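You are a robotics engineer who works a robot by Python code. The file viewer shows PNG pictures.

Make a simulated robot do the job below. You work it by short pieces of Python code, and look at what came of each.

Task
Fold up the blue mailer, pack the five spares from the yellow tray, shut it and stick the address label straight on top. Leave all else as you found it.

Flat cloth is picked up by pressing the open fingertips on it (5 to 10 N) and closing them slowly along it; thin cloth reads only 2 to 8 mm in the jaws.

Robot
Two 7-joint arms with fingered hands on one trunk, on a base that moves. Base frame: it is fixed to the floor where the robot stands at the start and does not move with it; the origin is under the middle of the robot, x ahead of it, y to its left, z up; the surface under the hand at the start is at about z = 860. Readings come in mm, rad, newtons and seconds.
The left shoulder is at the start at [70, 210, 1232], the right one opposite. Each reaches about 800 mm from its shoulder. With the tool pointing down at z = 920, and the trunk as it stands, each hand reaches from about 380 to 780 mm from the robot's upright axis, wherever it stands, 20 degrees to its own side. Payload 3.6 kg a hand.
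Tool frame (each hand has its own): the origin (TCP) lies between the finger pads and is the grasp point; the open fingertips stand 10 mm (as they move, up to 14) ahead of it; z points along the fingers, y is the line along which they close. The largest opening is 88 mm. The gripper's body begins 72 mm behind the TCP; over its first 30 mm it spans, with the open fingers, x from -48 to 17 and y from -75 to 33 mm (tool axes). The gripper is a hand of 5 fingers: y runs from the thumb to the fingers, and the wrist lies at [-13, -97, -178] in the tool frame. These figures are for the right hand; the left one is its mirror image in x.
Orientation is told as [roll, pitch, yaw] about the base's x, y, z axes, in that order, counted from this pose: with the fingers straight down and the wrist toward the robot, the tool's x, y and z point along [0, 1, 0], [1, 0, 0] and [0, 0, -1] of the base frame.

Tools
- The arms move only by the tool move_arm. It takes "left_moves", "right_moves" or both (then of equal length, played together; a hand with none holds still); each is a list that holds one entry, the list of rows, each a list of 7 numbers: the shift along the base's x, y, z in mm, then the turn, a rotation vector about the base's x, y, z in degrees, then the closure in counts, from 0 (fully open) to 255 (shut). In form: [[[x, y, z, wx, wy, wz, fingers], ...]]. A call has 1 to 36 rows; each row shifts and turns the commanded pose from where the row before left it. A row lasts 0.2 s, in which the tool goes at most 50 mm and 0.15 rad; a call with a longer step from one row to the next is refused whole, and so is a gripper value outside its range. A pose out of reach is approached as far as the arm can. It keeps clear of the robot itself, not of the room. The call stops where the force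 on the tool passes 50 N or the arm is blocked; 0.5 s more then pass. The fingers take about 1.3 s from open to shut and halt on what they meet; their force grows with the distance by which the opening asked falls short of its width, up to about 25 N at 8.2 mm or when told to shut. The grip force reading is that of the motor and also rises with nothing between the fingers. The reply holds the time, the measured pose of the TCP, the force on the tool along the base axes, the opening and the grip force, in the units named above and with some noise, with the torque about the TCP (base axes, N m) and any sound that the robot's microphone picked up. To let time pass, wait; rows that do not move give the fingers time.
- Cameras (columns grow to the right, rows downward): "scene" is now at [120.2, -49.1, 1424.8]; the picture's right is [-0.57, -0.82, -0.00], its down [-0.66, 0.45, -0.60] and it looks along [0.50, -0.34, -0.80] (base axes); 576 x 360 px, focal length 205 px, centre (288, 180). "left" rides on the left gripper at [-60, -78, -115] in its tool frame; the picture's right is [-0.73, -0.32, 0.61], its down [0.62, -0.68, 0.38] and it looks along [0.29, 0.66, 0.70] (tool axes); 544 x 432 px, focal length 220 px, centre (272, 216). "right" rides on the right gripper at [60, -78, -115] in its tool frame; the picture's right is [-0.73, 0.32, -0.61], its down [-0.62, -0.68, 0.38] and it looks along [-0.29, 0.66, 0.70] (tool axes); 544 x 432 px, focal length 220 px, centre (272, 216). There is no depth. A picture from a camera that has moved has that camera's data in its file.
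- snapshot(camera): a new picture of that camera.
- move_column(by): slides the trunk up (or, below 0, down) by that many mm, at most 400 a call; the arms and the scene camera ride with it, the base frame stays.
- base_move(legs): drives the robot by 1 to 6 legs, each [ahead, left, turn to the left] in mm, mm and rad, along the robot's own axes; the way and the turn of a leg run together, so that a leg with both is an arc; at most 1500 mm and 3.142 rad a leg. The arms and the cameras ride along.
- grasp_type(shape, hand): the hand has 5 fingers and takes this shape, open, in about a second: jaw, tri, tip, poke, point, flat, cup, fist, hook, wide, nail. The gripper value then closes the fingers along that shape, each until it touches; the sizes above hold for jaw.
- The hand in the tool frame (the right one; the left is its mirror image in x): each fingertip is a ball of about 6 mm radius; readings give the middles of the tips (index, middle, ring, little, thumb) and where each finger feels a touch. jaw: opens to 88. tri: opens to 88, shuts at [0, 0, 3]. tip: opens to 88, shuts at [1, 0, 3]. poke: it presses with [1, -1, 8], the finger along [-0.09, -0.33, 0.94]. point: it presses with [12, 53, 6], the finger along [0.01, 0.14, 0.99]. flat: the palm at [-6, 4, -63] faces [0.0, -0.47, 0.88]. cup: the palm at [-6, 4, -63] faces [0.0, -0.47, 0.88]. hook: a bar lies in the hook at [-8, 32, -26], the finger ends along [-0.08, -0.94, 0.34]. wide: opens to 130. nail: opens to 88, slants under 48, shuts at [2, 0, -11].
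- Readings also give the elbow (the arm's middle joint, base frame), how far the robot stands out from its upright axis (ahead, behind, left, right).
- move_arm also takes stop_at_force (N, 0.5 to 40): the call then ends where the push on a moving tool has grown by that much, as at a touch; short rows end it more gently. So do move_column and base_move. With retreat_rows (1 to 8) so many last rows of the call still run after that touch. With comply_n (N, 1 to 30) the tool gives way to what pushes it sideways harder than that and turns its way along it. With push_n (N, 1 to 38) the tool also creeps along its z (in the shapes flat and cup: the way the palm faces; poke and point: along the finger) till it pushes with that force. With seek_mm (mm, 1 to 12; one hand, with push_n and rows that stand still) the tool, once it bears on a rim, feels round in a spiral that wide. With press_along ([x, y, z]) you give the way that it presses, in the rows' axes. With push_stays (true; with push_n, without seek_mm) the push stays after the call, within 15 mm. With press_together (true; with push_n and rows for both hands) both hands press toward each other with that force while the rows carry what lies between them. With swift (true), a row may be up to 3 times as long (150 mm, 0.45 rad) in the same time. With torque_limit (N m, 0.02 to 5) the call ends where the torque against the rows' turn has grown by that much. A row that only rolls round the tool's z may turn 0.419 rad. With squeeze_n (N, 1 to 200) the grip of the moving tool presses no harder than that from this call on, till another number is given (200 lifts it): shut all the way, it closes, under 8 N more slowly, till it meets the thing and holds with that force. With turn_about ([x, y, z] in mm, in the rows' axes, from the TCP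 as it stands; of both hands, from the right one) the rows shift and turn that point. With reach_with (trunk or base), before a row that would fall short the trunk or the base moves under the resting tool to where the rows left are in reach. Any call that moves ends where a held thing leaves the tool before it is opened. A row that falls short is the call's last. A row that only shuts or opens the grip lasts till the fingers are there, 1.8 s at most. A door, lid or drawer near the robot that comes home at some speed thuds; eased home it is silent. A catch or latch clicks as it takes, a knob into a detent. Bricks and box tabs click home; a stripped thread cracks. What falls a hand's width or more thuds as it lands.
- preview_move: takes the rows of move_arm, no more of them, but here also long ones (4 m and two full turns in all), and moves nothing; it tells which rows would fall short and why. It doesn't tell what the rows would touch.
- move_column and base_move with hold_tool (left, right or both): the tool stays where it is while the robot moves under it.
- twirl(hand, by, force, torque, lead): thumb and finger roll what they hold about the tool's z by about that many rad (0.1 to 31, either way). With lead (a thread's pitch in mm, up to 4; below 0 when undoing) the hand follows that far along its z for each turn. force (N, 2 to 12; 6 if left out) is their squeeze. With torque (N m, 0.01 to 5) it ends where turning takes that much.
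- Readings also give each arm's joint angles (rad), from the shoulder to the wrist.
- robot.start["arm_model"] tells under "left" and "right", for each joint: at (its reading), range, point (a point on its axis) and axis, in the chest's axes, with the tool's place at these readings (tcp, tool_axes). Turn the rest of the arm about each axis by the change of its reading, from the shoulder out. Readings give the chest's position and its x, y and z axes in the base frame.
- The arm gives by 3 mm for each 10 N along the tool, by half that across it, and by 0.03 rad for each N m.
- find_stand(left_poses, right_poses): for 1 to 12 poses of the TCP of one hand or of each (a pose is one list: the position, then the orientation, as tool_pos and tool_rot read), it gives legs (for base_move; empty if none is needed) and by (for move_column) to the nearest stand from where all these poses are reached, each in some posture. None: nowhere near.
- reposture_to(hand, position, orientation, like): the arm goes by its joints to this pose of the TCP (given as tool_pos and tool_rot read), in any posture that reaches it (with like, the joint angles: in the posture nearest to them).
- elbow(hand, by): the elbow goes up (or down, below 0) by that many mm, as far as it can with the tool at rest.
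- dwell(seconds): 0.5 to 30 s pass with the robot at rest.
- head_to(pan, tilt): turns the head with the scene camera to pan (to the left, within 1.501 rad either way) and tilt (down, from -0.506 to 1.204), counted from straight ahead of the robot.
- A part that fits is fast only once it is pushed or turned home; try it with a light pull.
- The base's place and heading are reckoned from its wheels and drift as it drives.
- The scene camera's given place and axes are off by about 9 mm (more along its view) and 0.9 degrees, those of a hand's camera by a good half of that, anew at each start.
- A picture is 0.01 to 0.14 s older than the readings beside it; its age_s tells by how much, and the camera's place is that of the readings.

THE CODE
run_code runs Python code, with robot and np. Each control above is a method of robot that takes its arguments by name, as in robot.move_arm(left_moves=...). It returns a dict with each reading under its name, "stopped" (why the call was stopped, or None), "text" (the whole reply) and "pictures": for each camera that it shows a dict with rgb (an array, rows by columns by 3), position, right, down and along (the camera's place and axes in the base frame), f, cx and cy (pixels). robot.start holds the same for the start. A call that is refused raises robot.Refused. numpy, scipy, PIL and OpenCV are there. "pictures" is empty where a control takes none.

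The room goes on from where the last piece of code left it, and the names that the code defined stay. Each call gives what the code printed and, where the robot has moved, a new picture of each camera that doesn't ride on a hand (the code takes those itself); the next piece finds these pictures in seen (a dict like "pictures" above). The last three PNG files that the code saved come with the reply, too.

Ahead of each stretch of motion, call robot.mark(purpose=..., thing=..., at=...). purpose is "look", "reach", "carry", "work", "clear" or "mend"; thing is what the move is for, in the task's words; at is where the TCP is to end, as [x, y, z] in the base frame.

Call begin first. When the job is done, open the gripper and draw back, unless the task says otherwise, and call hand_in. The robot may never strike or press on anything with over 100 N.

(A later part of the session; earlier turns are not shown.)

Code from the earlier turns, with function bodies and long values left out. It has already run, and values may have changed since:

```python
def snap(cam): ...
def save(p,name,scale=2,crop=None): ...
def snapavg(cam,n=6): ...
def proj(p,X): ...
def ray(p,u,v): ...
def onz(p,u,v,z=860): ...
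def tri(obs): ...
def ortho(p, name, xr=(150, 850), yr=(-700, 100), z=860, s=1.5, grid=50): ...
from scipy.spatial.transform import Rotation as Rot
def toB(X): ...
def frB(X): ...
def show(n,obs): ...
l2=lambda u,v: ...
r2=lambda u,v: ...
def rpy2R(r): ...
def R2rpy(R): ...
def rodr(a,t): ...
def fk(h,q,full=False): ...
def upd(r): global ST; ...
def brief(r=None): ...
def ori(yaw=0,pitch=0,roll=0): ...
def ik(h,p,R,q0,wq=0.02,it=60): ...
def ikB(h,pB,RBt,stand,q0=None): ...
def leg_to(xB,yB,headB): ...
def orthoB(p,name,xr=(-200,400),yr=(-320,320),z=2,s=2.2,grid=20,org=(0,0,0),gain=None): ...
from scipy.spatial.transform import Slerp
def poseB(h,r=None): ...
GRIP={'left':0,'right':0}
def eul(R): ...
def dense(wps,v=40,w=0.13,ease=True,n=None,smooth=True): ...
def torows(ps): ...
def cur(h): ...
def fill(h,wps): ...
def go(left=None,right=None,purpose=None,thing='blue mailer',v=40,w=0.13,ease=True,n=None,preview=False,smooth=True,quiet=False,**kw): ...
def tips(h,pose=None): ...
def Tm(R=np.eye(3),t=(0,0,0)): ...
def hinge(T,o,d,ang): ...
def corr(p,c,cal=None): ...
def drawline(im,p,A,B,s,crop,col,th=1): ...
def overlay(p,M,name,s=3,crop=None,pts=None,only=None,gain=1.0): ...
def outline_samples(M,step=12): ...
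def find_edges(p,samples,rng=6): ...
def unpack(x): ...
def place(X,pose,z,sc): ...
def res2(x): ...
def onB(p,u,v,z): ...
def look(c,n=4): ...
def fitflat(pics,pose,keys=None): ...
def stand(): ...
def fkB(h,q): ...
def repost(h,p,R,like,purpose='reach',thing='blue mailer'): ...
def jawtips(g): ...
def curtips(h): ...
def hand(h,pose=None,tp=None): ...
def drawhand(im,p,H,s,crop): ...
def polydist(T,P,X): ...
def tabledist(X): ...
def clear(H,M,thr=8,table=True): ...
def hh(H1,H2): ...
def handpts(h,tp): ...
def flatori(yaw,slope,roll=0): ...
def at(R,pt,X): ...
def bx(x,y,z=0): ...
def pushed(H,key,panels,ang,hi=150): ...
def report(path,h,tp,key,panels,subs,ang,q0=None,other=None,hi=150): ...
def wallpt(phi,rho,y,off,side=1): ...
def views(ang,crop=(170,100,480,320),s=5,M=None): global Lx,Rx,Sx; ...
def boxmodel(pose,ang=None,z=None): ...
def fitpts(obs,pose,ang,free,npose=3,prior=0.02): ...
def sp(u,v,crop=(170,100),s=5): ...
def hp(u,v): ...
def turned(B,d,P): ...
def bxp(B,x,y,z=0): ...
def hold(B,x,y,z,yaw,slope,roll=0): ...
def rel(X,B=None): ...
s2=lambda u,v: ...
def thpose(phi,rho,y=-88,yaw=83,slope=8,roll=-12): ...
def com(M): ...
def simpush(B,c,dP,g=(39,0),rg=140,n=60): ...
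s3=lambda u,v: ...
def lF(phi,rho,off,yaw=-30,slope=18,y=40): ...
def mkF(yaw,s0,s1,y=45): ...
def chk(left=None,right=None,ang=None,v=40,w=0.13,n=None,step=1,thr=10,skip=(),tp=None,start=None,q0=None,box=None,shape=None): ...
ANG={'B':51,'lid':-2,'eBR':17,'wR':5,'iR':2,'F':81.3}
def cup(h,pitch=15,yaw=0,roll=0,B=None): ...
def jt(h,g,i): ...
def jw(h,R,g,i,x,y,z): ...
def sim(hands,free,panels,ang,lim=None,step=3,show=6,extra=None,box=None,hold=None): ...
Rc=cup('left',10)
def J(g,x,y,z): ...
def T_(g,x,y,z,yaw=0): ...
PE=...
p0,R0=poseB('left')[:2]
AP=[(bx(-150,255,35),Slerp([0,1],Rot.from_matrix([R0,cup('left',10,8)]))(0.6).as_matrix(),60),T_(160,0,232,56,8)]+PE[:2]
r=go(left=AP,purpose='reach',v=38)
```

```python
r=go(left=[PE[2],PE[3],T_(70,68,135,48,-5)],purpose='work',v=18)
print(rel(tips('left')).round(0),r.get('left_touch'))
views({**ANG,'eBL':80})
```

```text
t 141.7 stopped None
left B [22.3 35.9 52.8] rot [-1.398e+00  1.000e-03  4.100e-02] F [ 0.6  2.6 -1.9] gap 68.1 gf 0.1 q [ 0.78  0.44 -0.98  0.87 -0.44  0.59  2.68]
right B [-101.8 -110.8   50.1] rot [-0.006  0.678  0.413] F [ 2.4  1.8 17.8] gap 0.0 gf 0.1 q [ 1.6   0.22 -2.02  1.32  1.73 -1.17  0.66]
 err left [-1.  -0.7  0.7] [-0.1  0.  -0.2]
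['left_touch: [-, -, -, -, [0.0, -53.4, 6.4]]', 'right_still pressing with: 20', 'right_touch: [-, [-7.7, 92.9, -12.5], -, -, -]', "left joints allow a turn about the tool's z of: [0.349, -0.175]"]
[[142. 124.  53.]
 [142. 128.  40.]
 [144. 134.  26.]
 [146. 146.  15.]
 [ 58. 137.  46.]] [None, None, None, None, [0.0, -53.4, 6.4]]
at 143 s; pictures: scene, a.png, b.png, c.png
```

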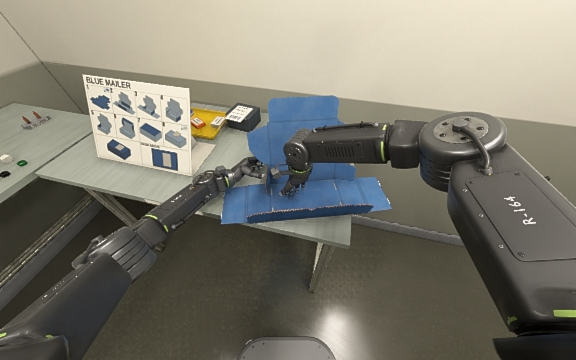

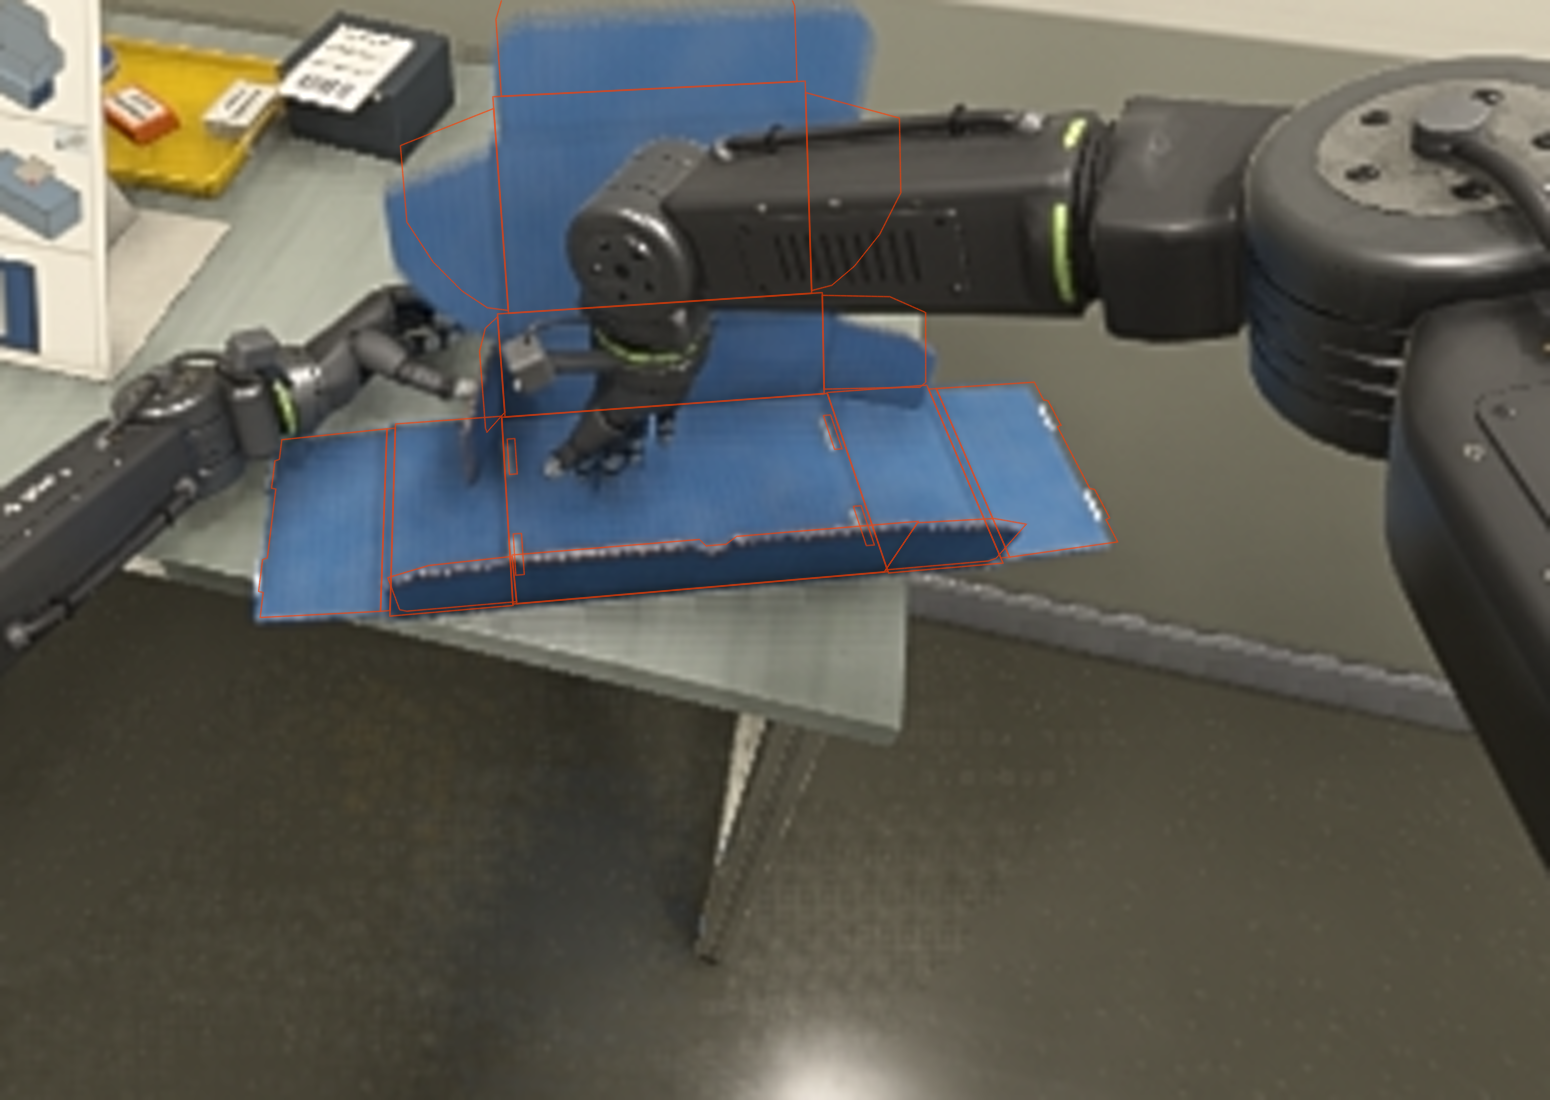

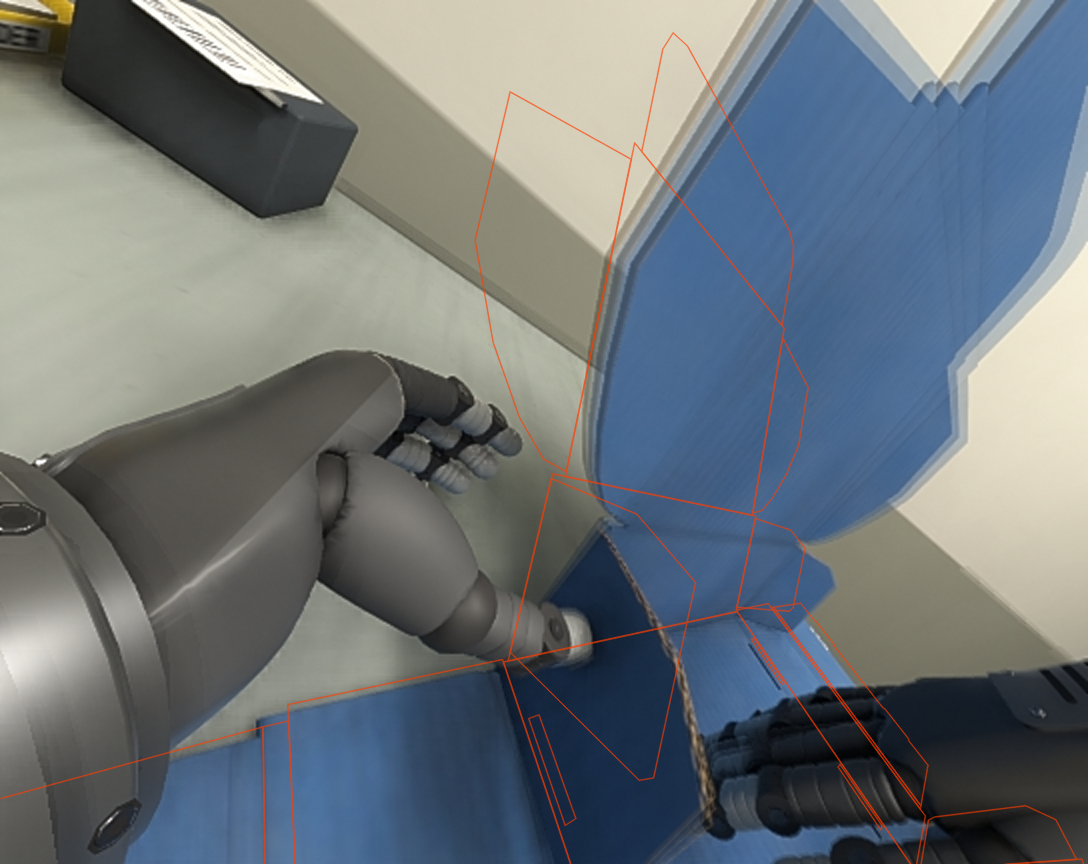

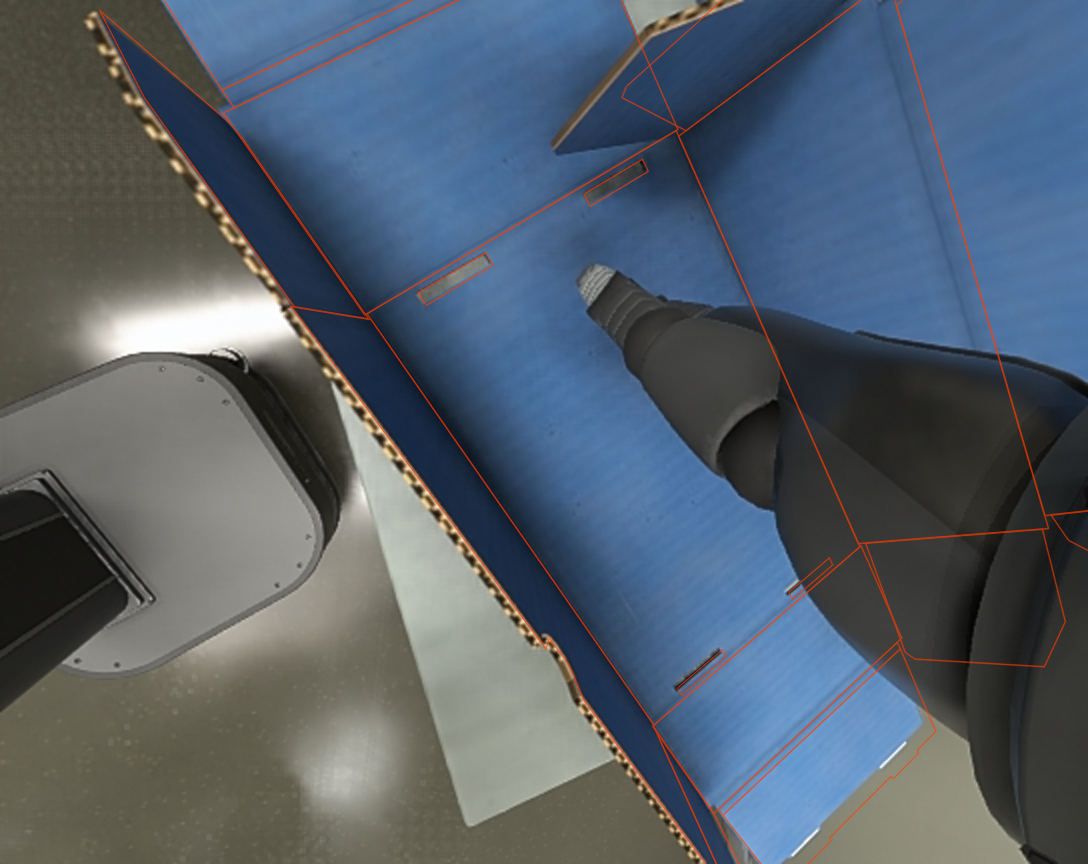

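```python
P=[T_(80,60,104,48,-4),T_(140,58,79,50,-2),T_(225,67,70,52,0),T_(255,71,70,52,0)]
r=go(left=P,purpose='work',v=14,squeeze_n=22)
print(rel(tips('left')).round(0),r.get('left_touch'))
views({**ANG,'eBL':172,'B':87})
```

```text
t 145.2 stopped None
left B [ 17.1 -31.4  56.2] rot [-1.394  0.002  0.135] F [1.  1.8 1. ] gap 22.8 gf 9.4 q [ 0.69  0.42 -1.    1.14 -0.44  0.24  2.68]
right B [-102.1 -111.9   49.3] rot [-0.005  0.678  0.414] F [-1.3 -1.4 19.7] gap 0.0 gf 0.1 q [ 1.59  0.22 -2.02  1.32  1.73 -1.17  0.66]
 err left [-0.1 -1.7 -0.1] [0.1 0.2 0.2]
['left_touch: [[-5.7, 11.1, 3.0], -, -, -, [0.3, -10.2, 2.3]]', 'right_still pressing with: 20', 'right_touch: [-, [-8.0, 95.2, -15.0], -, -, -]', "left joints allow a turn about the tool's z of: [0.698, -0.698]"]
[[93. 68. 57.]
 [91. 70. 42.]
 [89. 76. 30.]
 [92. 87. 18.]
 [62. 70. 53.]] [[-5.7, 11.1, 3.0], None, None, None, [0.3, -10.2, 2.3]]
at 145 s; pictures: scene, a.png, b.png, c.png
```

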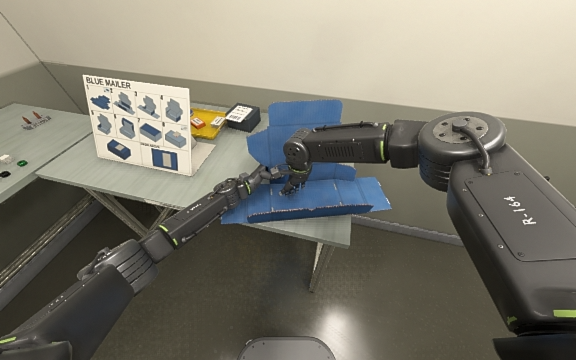

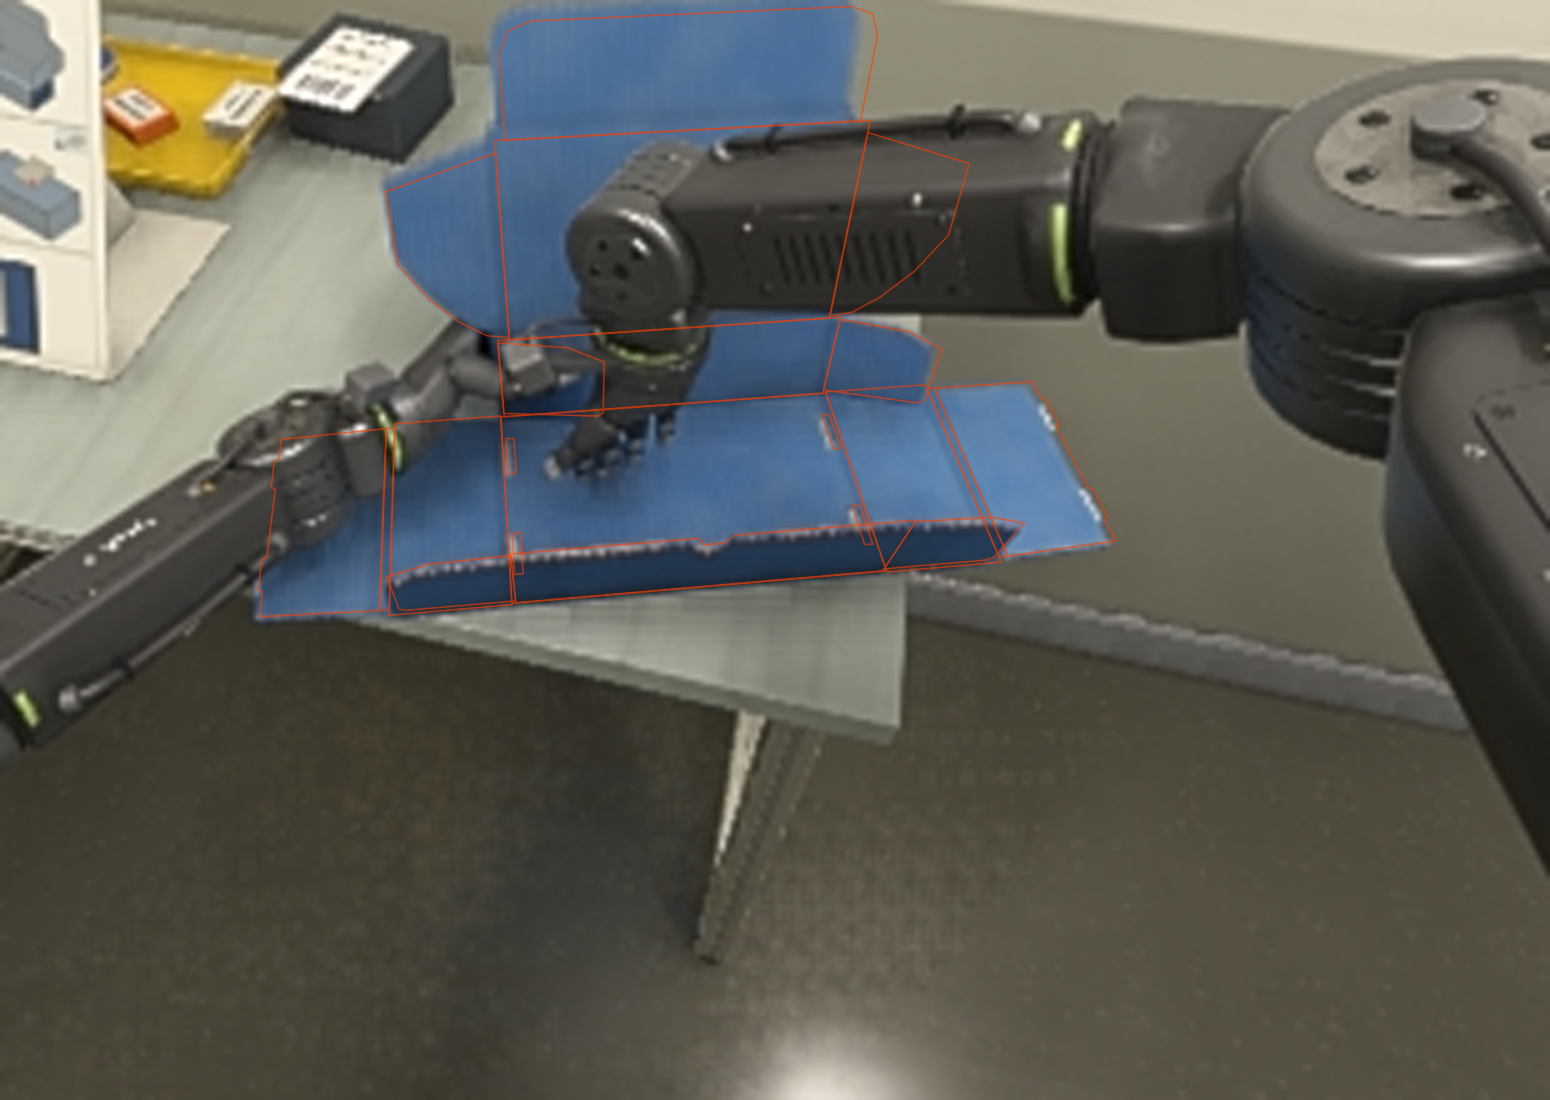

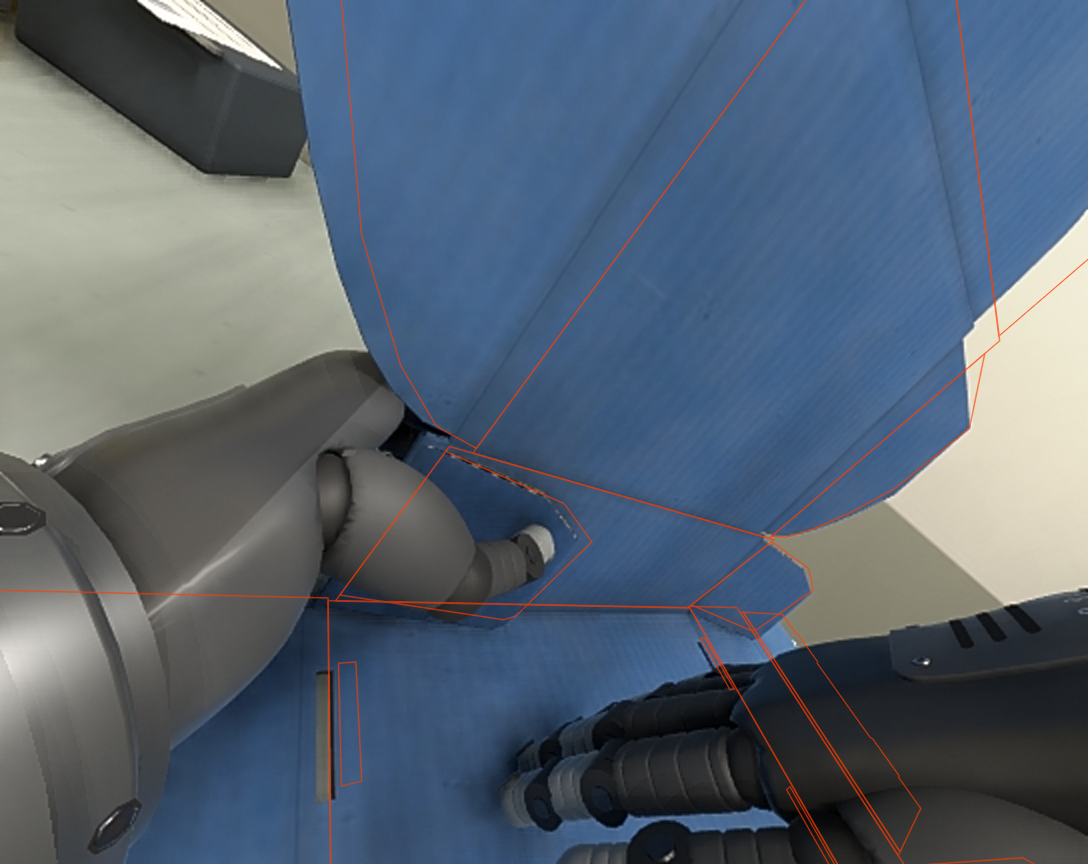

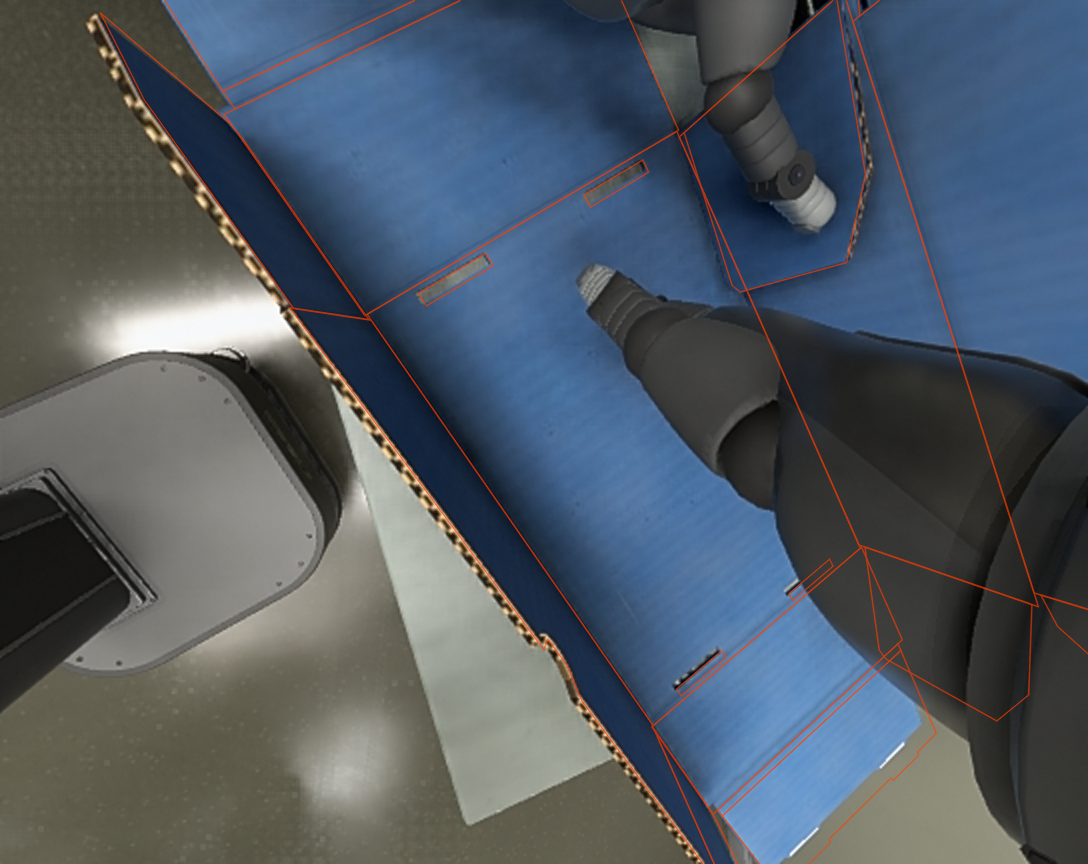

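```python
robot.mark(purpose='work',thing='blue mailer',at=[float(x) for x in frB(poseB('left')[0])])
r=upd(robot.move_arm(left_moves=[[[0,0,0,0,0,0,255]]*6],push_n=13,press_along=[0,0,-1],push_stays=True));brief(r)
print(rel(tips('left')).round(0),r.get('left_touch'),[ (k,v) for k,v in r.items() if 'press' in k or 'mean' in k])
ANG.update(eBL=175,B=86)
views(ANG)
```

```text
t 147.0 stopped None
left B [ 17.7 -28.8  52.2] rot [-1.398e+00 -1.000e-03  1.320e-01] F [2.9 4.4 9.8] gap 5.5 gf 22.1 q [ 0.68  0.4  -0.98  1.11 -0.44  0.27  2.65]
right B [-103.7 -111.9   51.3] rot [-0.006  0.679  0.412] F [-0.9 -2.3 19.3] gap 0.0 gf 0.1 q [ 1.59  0.22 -2.02  1.31  1.73 -1.18  0.66]
[[87. 68. 54.]
 [85. 72. 39.]
 [85. 77. 26.]
 [83. 90. 16.]
 [69. 72. 52.]] [[-5.9, 4.8, 3.0], [6.9, 2.6, 2.8], [22.5, 1.0, 0.1], [35.2, -0.8, -10.2], [-4.1, -5.0, 2.6]] [('left_mean force', [2.63, 1.57, 7.33]), ('left_still pressing with', 13), ('right_mean force', [-1.3, -1.18, 19.25]), ('right_still pressing with', 20)]
at 147 s; pictures: scene, a.png, b.png, c.png
```

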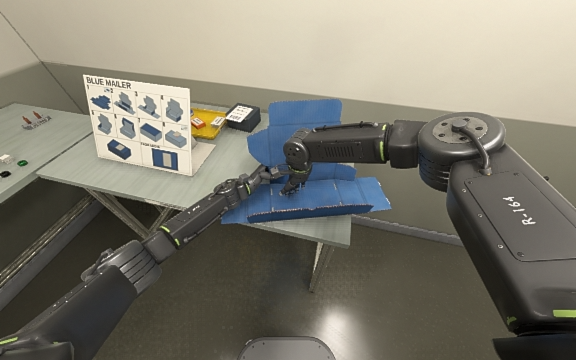

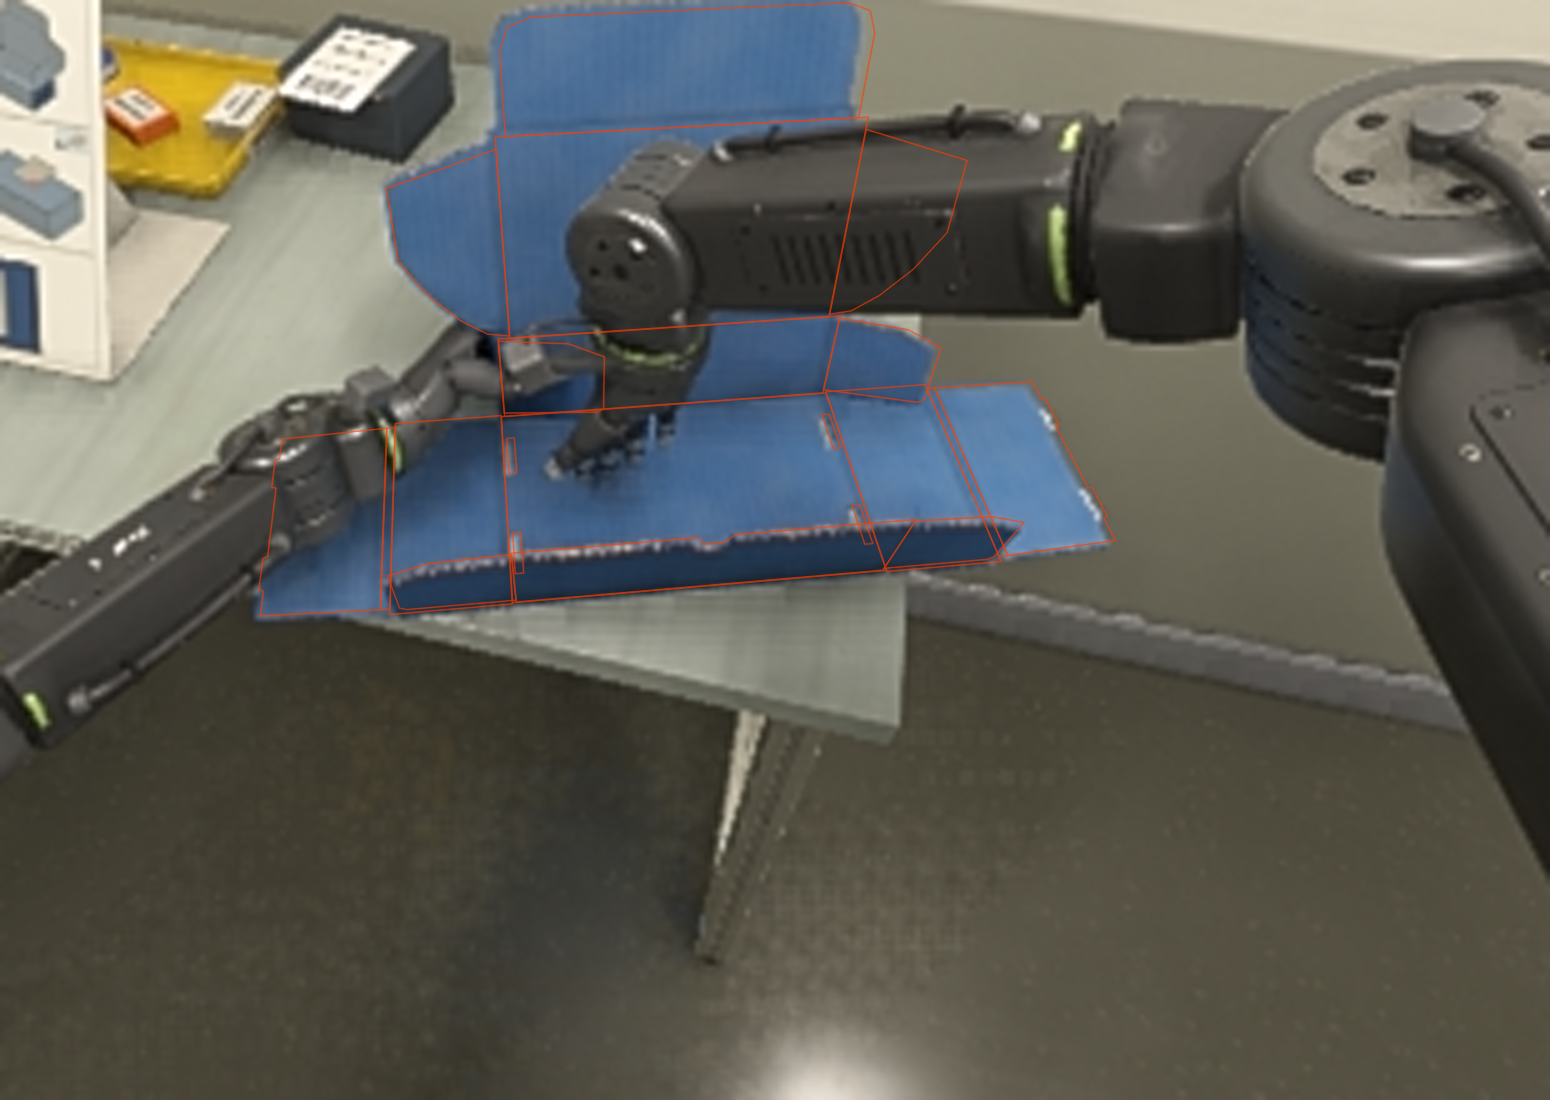

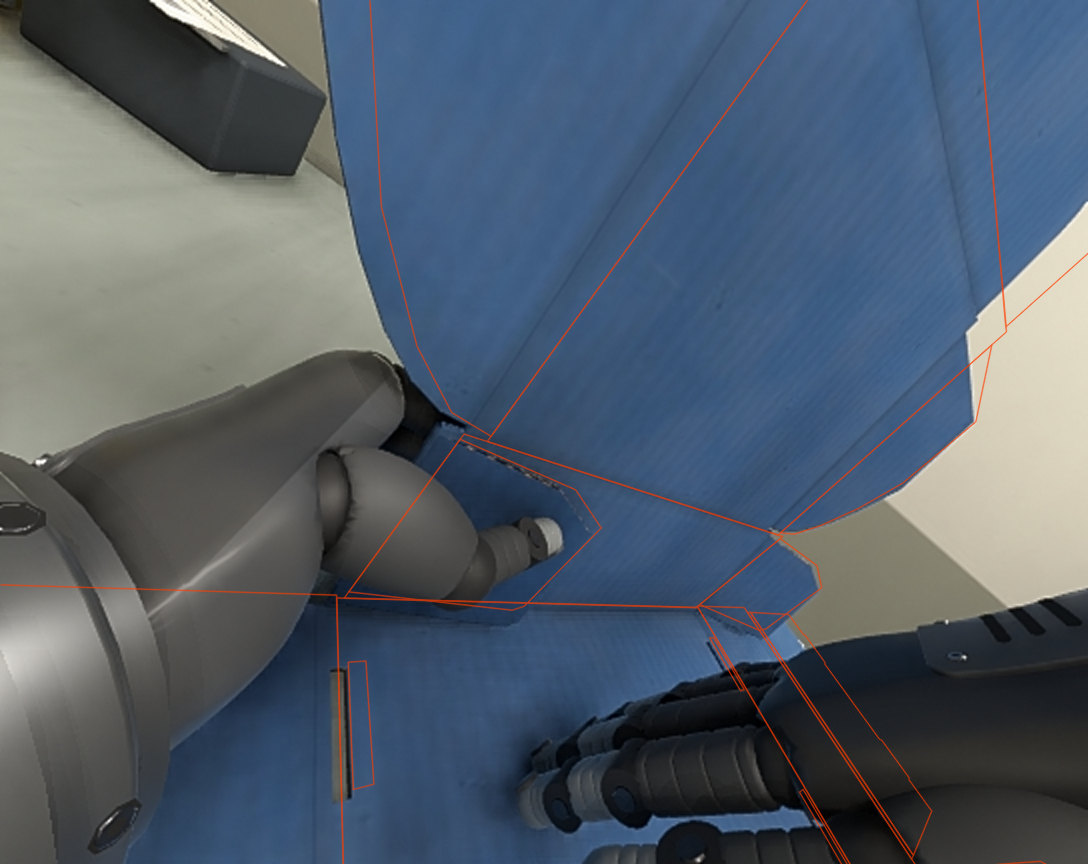

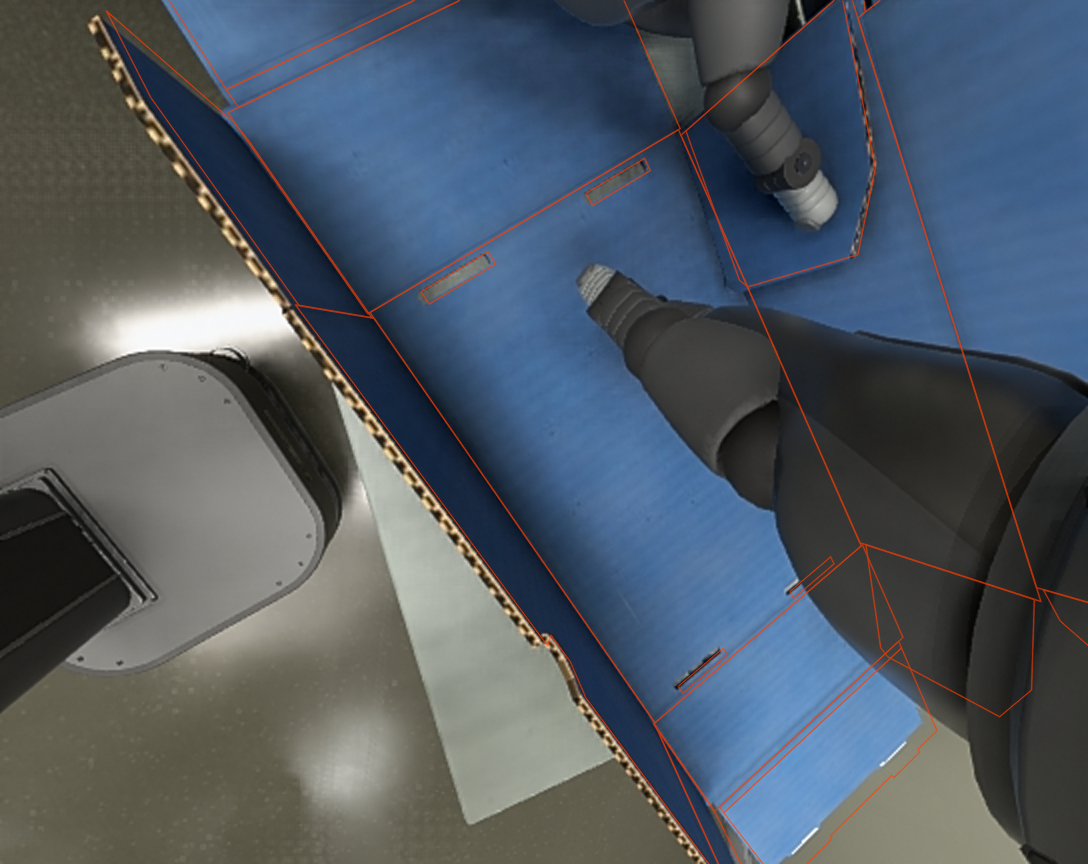

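```python
ANG.update(B=85,eBL=174,eBR=18)
def TR(g,x,y,z,yaw=-30,p=10): return jw('right',cup('right',p,yaw),g,4,x,y,z)
def IR(g,x,y,z,yaw=-15,p=10): return jw('right',cup('right',p,yaw),g,0,x,y,z)
PB=[TR(170,70,-210,50),TR(170,86,-173,49),TR(160,50,-160,51),TR(130,29,-126,53),TR(120,32,-99,52,-25),TR(120,48,-77,51,-25),TR(120,33,-100,52,-25),TR(120,26,-140,53,-25),TR(120,-20,-205,54,-22)]
sim({'right':(PB,jawtips)},['eBR','wR'],['eBR','wR'],ANG,hold=hand('left'),show=8)
PF=[IR(120,-100,-210,56,-20),IR(120,-101,-172,55,-20),IR(110,-55,-160,58,-20),IR(100,-33,-126,60,-15),IR(125,-35,-99,58,-12),IR(182,-52,-77,55,-10),IR(125,-35,-99,58,-12),IR(100,-33,-135,60,-15),IR(100,-40,-200,56,-20)]
sim({'right':(PF,jawtips)},['F','eFR'],['F','eFR'],{**ANG,'eBR':88},hold=hand('left'),show=6)
q=np.array([0.9,0.6,-1.2,1.2,0,0.3,-2.2])
for w in PB+PF:
    q,e,er,mg=ikB('right',w[0],w[1],stand(),q);print(q.round(2),round(e),round(mg,2))
```

```text
0 [87, -223, 50, 170] {'eBR': 18, 'wR': 5} {} T41 (267, 'thumb', 'index')
8 [100, -194, 50, 170] {'eBR': 18, 'wR': 5} {} T20 (237, 'thumb', 'index')
16 [101, -185, 50, 168] {'eBR': 20, 'wR': 5} {'eBR': 'thumb0@[77, 54]'} T15 (228, 'thumb', 'index')
24 [74, -175, 51, 161] {'eBR': 41, 'wR': 5} {'eBR': 'thumb-0@[70, 52]'} T16 (220, 'thumb', 'index')
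32 [57, -160, 53, 144] {'eBR': 68, 'wR': 5} {'eBR': 'thumb-0@[52, 48]'} T15 (206, 'thumb', 'thumb')
40 [53, -136, 53, 127] {'eBR': 96, 'wR': 5} {'eFR': 'collar3@[107, -63]', 'eBR': 'thumb-0@[52, 49]'} T16 (184, 'thumb', 'thumb')
48 [59, -112, 52, 120] {'eBR': 122, 'wR': 5} {'B': 'index-2@[57, -122]', 'eFR': 'wrist-8@[110, -71]', 'eBR': 'index-1@[-5, 57]'} T15 (161, 'thumb', 'thumb')
56 [74, -92, 51, 120] {'eBR': 150, 'wR': 5} {'eFR': 'wrist-28@[89, -68]', 'eBR': 'thumb-0@[52, 48]'} T14 (138, 'thumb', 'thumb')
64 [62, -108, 52, 120] {'eBR': 128, 'wR': 5} {'B': 'index1@[58, -117]', 'eFR': 'wrist-13@[105, -70]', 'eBR': 'thumb-0@[50, 48]'} T15 (156, 'thumb', 'thumb')
72 [56, -132, 53, 120] {'eBR': 100, 'wR': 5} {'eBR': 'thumb-0@[51, 48]'} T15 (180, 'thumb', 'thumb')
80 [52, -155, 53, 120] {'eBR': 89, 'wR': 5} {} T16 (204, 'thumb', 'thumb')
88 [42, -176, 54, 120] {'eBR': 89, 'wR': 5} {} T25 (227, 'thumb', 'thumb')
96 [29, -196, 54, 120] {'eBR': 89, 'wR': 5} {} T38 (250, 'thumb', 'thumb')
104 [12, -214, 54, 120] {'eBR': 89, 'wR': 5} {} T55 (272, 'thumb', 'thumb')
106 [7, -218, 54, 120] {'eBR': 89, 'wR': 5} {} T60 (278, 'thumb', 'thumb')
rest {'eBR': np.float64(89.0), 'wR': np.float64(5.0)}
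0 [-128, -203, 52, 120] {'F': 81, 'eFR': 0} {} T87 (317, 'index', 'thumb')
6 [-132, -182, 51, 120] {'F': 81, 'eFR': 0} {} T70 (301, 'index', 'thumb')
12 [-130, -167, 51, 120] {'F': 81, 'eFR': 0} {} T56 (287, 'index', 'thumb')
18 [-117, -159, 51, 116] {'F': 82, 'eFR': 5} {'eFR': 'middle-0@[66, -45]'} T47 (274, 'index', 'thumb')
24 [-96, -157, 53, 112] {'F': 89, 'eFR': 22} {'eFR': 'index-0@[47, -57]'} T40 (260, 'index', 'thumb')
30 [-82, -149, 54, 108] {'F': 91, 'eFR': 42} {'eFR': 'index-0@[44, -59]'} T33 (246, 'index', 'thumb')
36 [-71, -134, 55, 103] {'F': 87, 'eFR': 70} {'eFR': 'index-0@[45, -57]'} T23 (226, 'index', 'thumb')
42 [-64, -117, 55, 103] {'F': 80, 'eFR': 94} {'F': 'thumb0@[57, 107]', 'eFR': 'index-0@[53, -52]'} T18 (207, 'index', 'thumb')
48 [-63, -99, 54, 122] {'F': 84, 'eFR': 117} {'F': 'thumb-0@[55, 91]', 'eFR': 'index-0@[51, -53]'} T16 (190, 'index', 'thumb')
54 [-69, -80, 51, 166] {'F': 84, 'eFR': 146} {'F': 'thumb-0@[52, 74]', 'eFR': 'middle-0@[48, -38]'} T13 (180, 'index', 'thumb')
60 [-66, -87, 52, 148] {'F': 85, 'eFR': 135} {'F': 'thumb-0@[53, 80]', 'eFR': 'index-0@[49, -53]'} T15 (183, 'index', 'thumb')
66 [-63, -105, 54, 117] {'F': 83, 'eFR': 109} {'F': 'thumb-0@[55, 97]', 'eFR': 'index-0@[50, -53]'} T17 (196, 'index', 'thumb')
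72 [-64, -124, 55, 104] {'F': 81, 'eFR': 91} {'F': 'thumb1@[57, 114]', 'eFR': 'index3@[52, -53]'} T18 (213, 'index', 'thumb')
78 [-66, -142, 55, 100] {'F': 81, 'eFR': 91} {} T27 (230, 'index', 'thumb')
84 [-68, -159, 55, 100] {'F': 81, 'eFR': 91} {} T36 (248, 'index', 'thumb')
90 [-69, -177, 53, 100] {'F': 81, 'eFR': 91} {} T48 (266, 'index', 'thumb')
95 [-71, -192, 51, 100] {'F': 81, 'eFR': 91} {} T60 (281, 'index', 'thumb')
rest {'F': np.float64(81.0), 'eFR': np.float64(91.0)}
[ 0.52  0.27  0.25  0.89 -1.59  0.85 -2.98] 9 0.0
[ 0.53  0.22  0.18  0.91 -1.6   0.76 -2.98] 8 0.0
[ 0.37  0.27  0.1   1.15 -1.57  0.7  -2.98] 4 0.0
[ 0.27  0.3  -0.01  1.31 -1.56  0.58 -2.98] 1 0.0
[ 0.32  0.25 -0.02  1.26 -1.57  0.66 -2.98] 2 0.0
[ 0.37  0.23 -0.08  1.21 -1.57  0.61 -2.98] 2 0.0
[ 0.32  0.25 -0.02  1.25 -1.57  0.66 -2.98] 2 0.0
[ 0.33  0.26  0.1   1.21 -1.57  0.78 -2.98] 4 0.0
[ 0.3   0.3   0.32  1.19 -1.57  1.04 -2.98] 6 0.0
[-0.09  0.18  0.55  1.65 -1.56  1.22 -2.98] 4 0.0
[-0.16  0.16  0.46  1.75 -1.57  1.11 -2.98] 3 0.0
[-0.07  0.23  0.32  1.66 -1.57  0.99 -2.98] 2 0.0
[ 0.01  0.24  0.22  1.61 -1.57  0.99 -2.98] 2 0.0
[ 0.02  0.24  0.16  1.6  -1.57  0.99 -2.98] 2 0.0
[ 0.    0.23  0.12  1.63 -1.57  0.98 -2.98] 2 0.0
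[ 0.02  0.24  0.16  1.6  -1.57  0.99 -2.98] 2 0.0
[ 0.02  0.24  0.24  1.59 -1.57  1.02 -2.98] 2 0.0
[ 0.04  0.24  0.41  1.52 -1.57  1.1  -2.98] 3 0.0
at 147 s; pictures: none, as the robot has not moved
```

```python
PF=[IR(120,-102,-212,56,-20),IR(120,-102,-172,55,-20),IR(100,-55,-160,57,-20),IR(75,-33,-127,58,-15),IR(105,-35,-99,57,-12),IR(178,-52,-78,55,-10),IR(105,-35,-99,57,-12),IR(75,-31,-135,59,-15),IR(110,-10,-200,56,-22)]
PB=[TR(170,62,-212,50),TR(170,86,-174,49),TR(140,50,-160,51),TR(90,29,-126,53),TR(70,32,-99,52,-25),TR(70,48,-77,51,-25),TR(70,33,-100,52,-25),TR(70,26,-140,53,-25),TR(90,0,-205,54,-25)]
pR,RR=poseB('right')[:2];sl=Slerp([0,1],Rot.from_matrix([RR,PF[0][1]]))
EX=[(pR+[0,0,35],RR,0),(bx(-50,-60,135),sl(0.3).as_matrix(),0),(bx(-100,-190,125),sl(0.7).as_matrix(),0),(bx(-140,-255,70),sl(1).as_matrix(),0)]
q=chk(right=EX,thr=20,step=2)
go(right=EX+PF[:6],preview=True)
q=q['right']
for w in PF+PB:
    q,e,er,mg=ikB('right',w[0],w[1],stand(),q);print(q.round(2),round(e),round(mg,2))
```

```text
17 rows
0  r [-64, 37, 47] ik0/0.26 {'base': ('middle', -1), 'table': ('middle', 0)} (52, 'thumb', 'index')
2  r [-63, 36, 87] ik0/0.26 {} (46, 'thumb', 'index')
4  r [-52, -2, 121] ik0/0.33 {} (69, 'thumb', 'index')
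6  r [-49, -58, 135] ik0/0.40 {} (127, 'thumb', 'index')
8  r [-66, -103, 134] ik0/0.51 {} (182, 'thumb', 'index')
10  r [-85, -152, 130] ik0/0.62 {} (242, 'thumb', 'index')
12  r [-101, -194, 124] ik0/0.57 {} (298, 'thumb', 'middle')
14  r [-119, -227, 105] ik0/0.51 {} (342, 'thumb', 'middle')
16  r [-137, -251, 76] ik0/0.44 {} (377, 'thumb', 'middle')
17  r [-140, -255, 70] ik0/0.43 {} (384, 'thumb', 'middle')
25 rows; every row is in reach
right fingertips at the last pose, as now bent (base frame): [[320.0, -597.0, 920.0], [328.0, -595.0, 901.0], [321.0, -602.0, 884.0], [302.0, -616.0, 867.0], [287.0, -612.0, 947.0]]
[-0.23  0.48  0.29  1.65  1.93 -0.9  -0.02] 0 0.5
[-0.26  0.42  0.24  1.75  1.84 -0.83  0.03] 0 0.57
[-0.12  0.42  0.14  1.66  1.78 -0.78  0.07] 0 0.61
[-0.03  0.43  0.04  1.61  1.78 -0.79  0.07] 0 0.6
[-0.    0.43 -0.03  1.61  1.78 -0.79  0.07] 0 0.61
[-0.    0.43 -0.06  1.62  1.78 -0.78  0.06] 0 0.61
[-0.    0.43 -0.03  1.61  1.78 -0.79  0.07] 0 0.61
[-0.02  0.44  0.04  1.59  1.8  -0.81  0.06] 0 0.59
[ 0.06  0.44  0.14  1.44  1.8  -0.83  0.03] 0 0.57
[ 0.5   0.33  0.14  0.9   1.71 -0.8  -0.13] 0 0.59
[ 0.54  0.26  0.09  0.87  1.68 -0.73 -0.14] 0 0.65
[ 0.38  0.3   0.05  1.12  1.65 -0.67  0.01] 0 0.68
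[ 0.3   0.31 -0.03  1.27  1.62 -0.58  0.12] 0 0.69
[ 0.36  0.29 -0.08  1.2   1.66 -0.63  0.06] 0 0.67
[ 0.4   0.26 -0.13  1.15  1.66 -0.58  0.04] 0 0.64
[ 0.36  0.29 -0.08  1.19  1.66 -0.63  0.05] 0 0.67
[ 0.37  0.32  0.01  1.15  1.69 -0.73  0.  ] 0 0.66
[ 0.34  0.42  0.1   1.11  1.79 -0.85 -0.05] 0 0.54
at 147 s; pictures: scene
```

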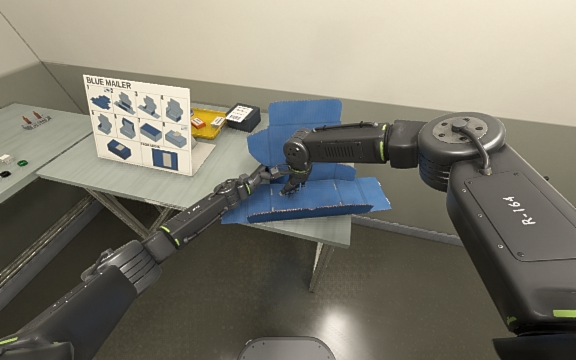

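```python
EX=[(pR+[0,0,35],RR,0),(bx(-55,-55,135),sl(0.3).as_matrix(),0),(bx(-112,-180,120),sl(0.75).as_matrix(),0),(bx(-152,-228,58),sl(1).as_matrix(),0)]
chk(right=EX,thr=25,step=3)
r=go(right=EX,purpose='reach',v=42,w=0.14)
r=upd(robot.grasp_type(shape='jaw',hand='right'));GRIP['right']=0
r=go(right=[IR(110,-104,-172,55,-20)],purpose='reach',v=25,squeeze_n=22)
print(rel(tips('right')).round(0),rel(tips('left')).round(0))
views(ANG)
```

```text
17 rows
0  r [-64, 37, 47] ik0/0.26 {'base': ('middle', -1), 'table': ('middle', 0)} (52, 'thumb', 'index')
3  r [-60, 24, 106] ik0/0.29 {} (50, 'thumb', 'middle')
6  r [-54, -53, 135] ik0/0.41 {} (125, 'thumb', 'index')
9  r [-79, -113, 132] ik0/0.59 {} (201, 'thumb', 'index')
12  r [-107, -171, 122] ik0/0.63 {} (278, 'thumb', 'middle')
15  r [-139, -215, 83] ik0/0.51 {} (341, 'thumb', 'middle')
17  r [-152, -228, 58] ik0/0.45 {} (363, 'thumb', 'middle')
t 151.7 stopped None
left B [ 18.6 -29.2  50.1] rot [-1.398e+00  1.000e-03  1.320e-01] F [ 0.4  4.5 12.7] gap 5.6 gf 22.1 q [ 0.69  0.41 -0.99  1.11 -0.44  0.27  2.66]
right B [-100.3 -393.9   53.4] rot [ 1.398  0.006 -0.168] F [0.4 0.7 0.3] gap 0.0 gf 0.0 q [-0.36  0.99 -0.08  1.62  2.82 -0.66 -0.57]
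 err right [-3.  -3.2 -8.4] [0.1 0.3 2.9]
['left_still pressing with: 13', 'left_touch: [[-4.6, 4.6, 2.7], [10.1, 1.8, 2.3], [21.8, 0.2, -0.6], -, [-0.9, -7.1, 2.0]]', "right joints allow a turn about the tool's z of: [2.094, -0.873]"]
t 154.9 stopped None
left B [ 18.7 -29.2  50. ] rot [-1.398e+00  1.000e-03  1.320e-01] F [ 2.1  2.7 12.5] gap 5.6 gf 22.0 q [ 0.69  0.4  -0.98  1.11 -0.44  0.27  2.66]
right B [ -99.9 -322.7   55.4] rot [ 1.40e+00  1.00e-03 -2.15e-01] F [-0.3  0.5 -0.3] gap 49.8 gf 0.0 q [-0.31  0.81 -0.09  1.77  2.47 -0.47 -0.34]
 err right [1.7 2.2 1.1] [0.2 0.1 0.2]
['left_still pressing with: 13', 'left_touch: [[-5.1, 3.6, 3.1], [9.4, 1.7, 1.9], [21.5, 0.2, -0.8], -, [-0.8, -6.4, 1.6]]', "right joints allow a turn about the tool's z of: [0.524, -1.222]"]
[[-102. -170.   56.]
 [-102. -172.   42.]
 [-104. -177.   30.]
 [-106. -189.   17.]
 [-160. -149.   51.]] [[86. 69. 50.]
 [85. 72. 35.]
 [85. 76. 24.]
 [83. 90. 14.]
 [69. 72. 47.]]
at 155 s; pictures: scene, a.png, b.png, c.png
```

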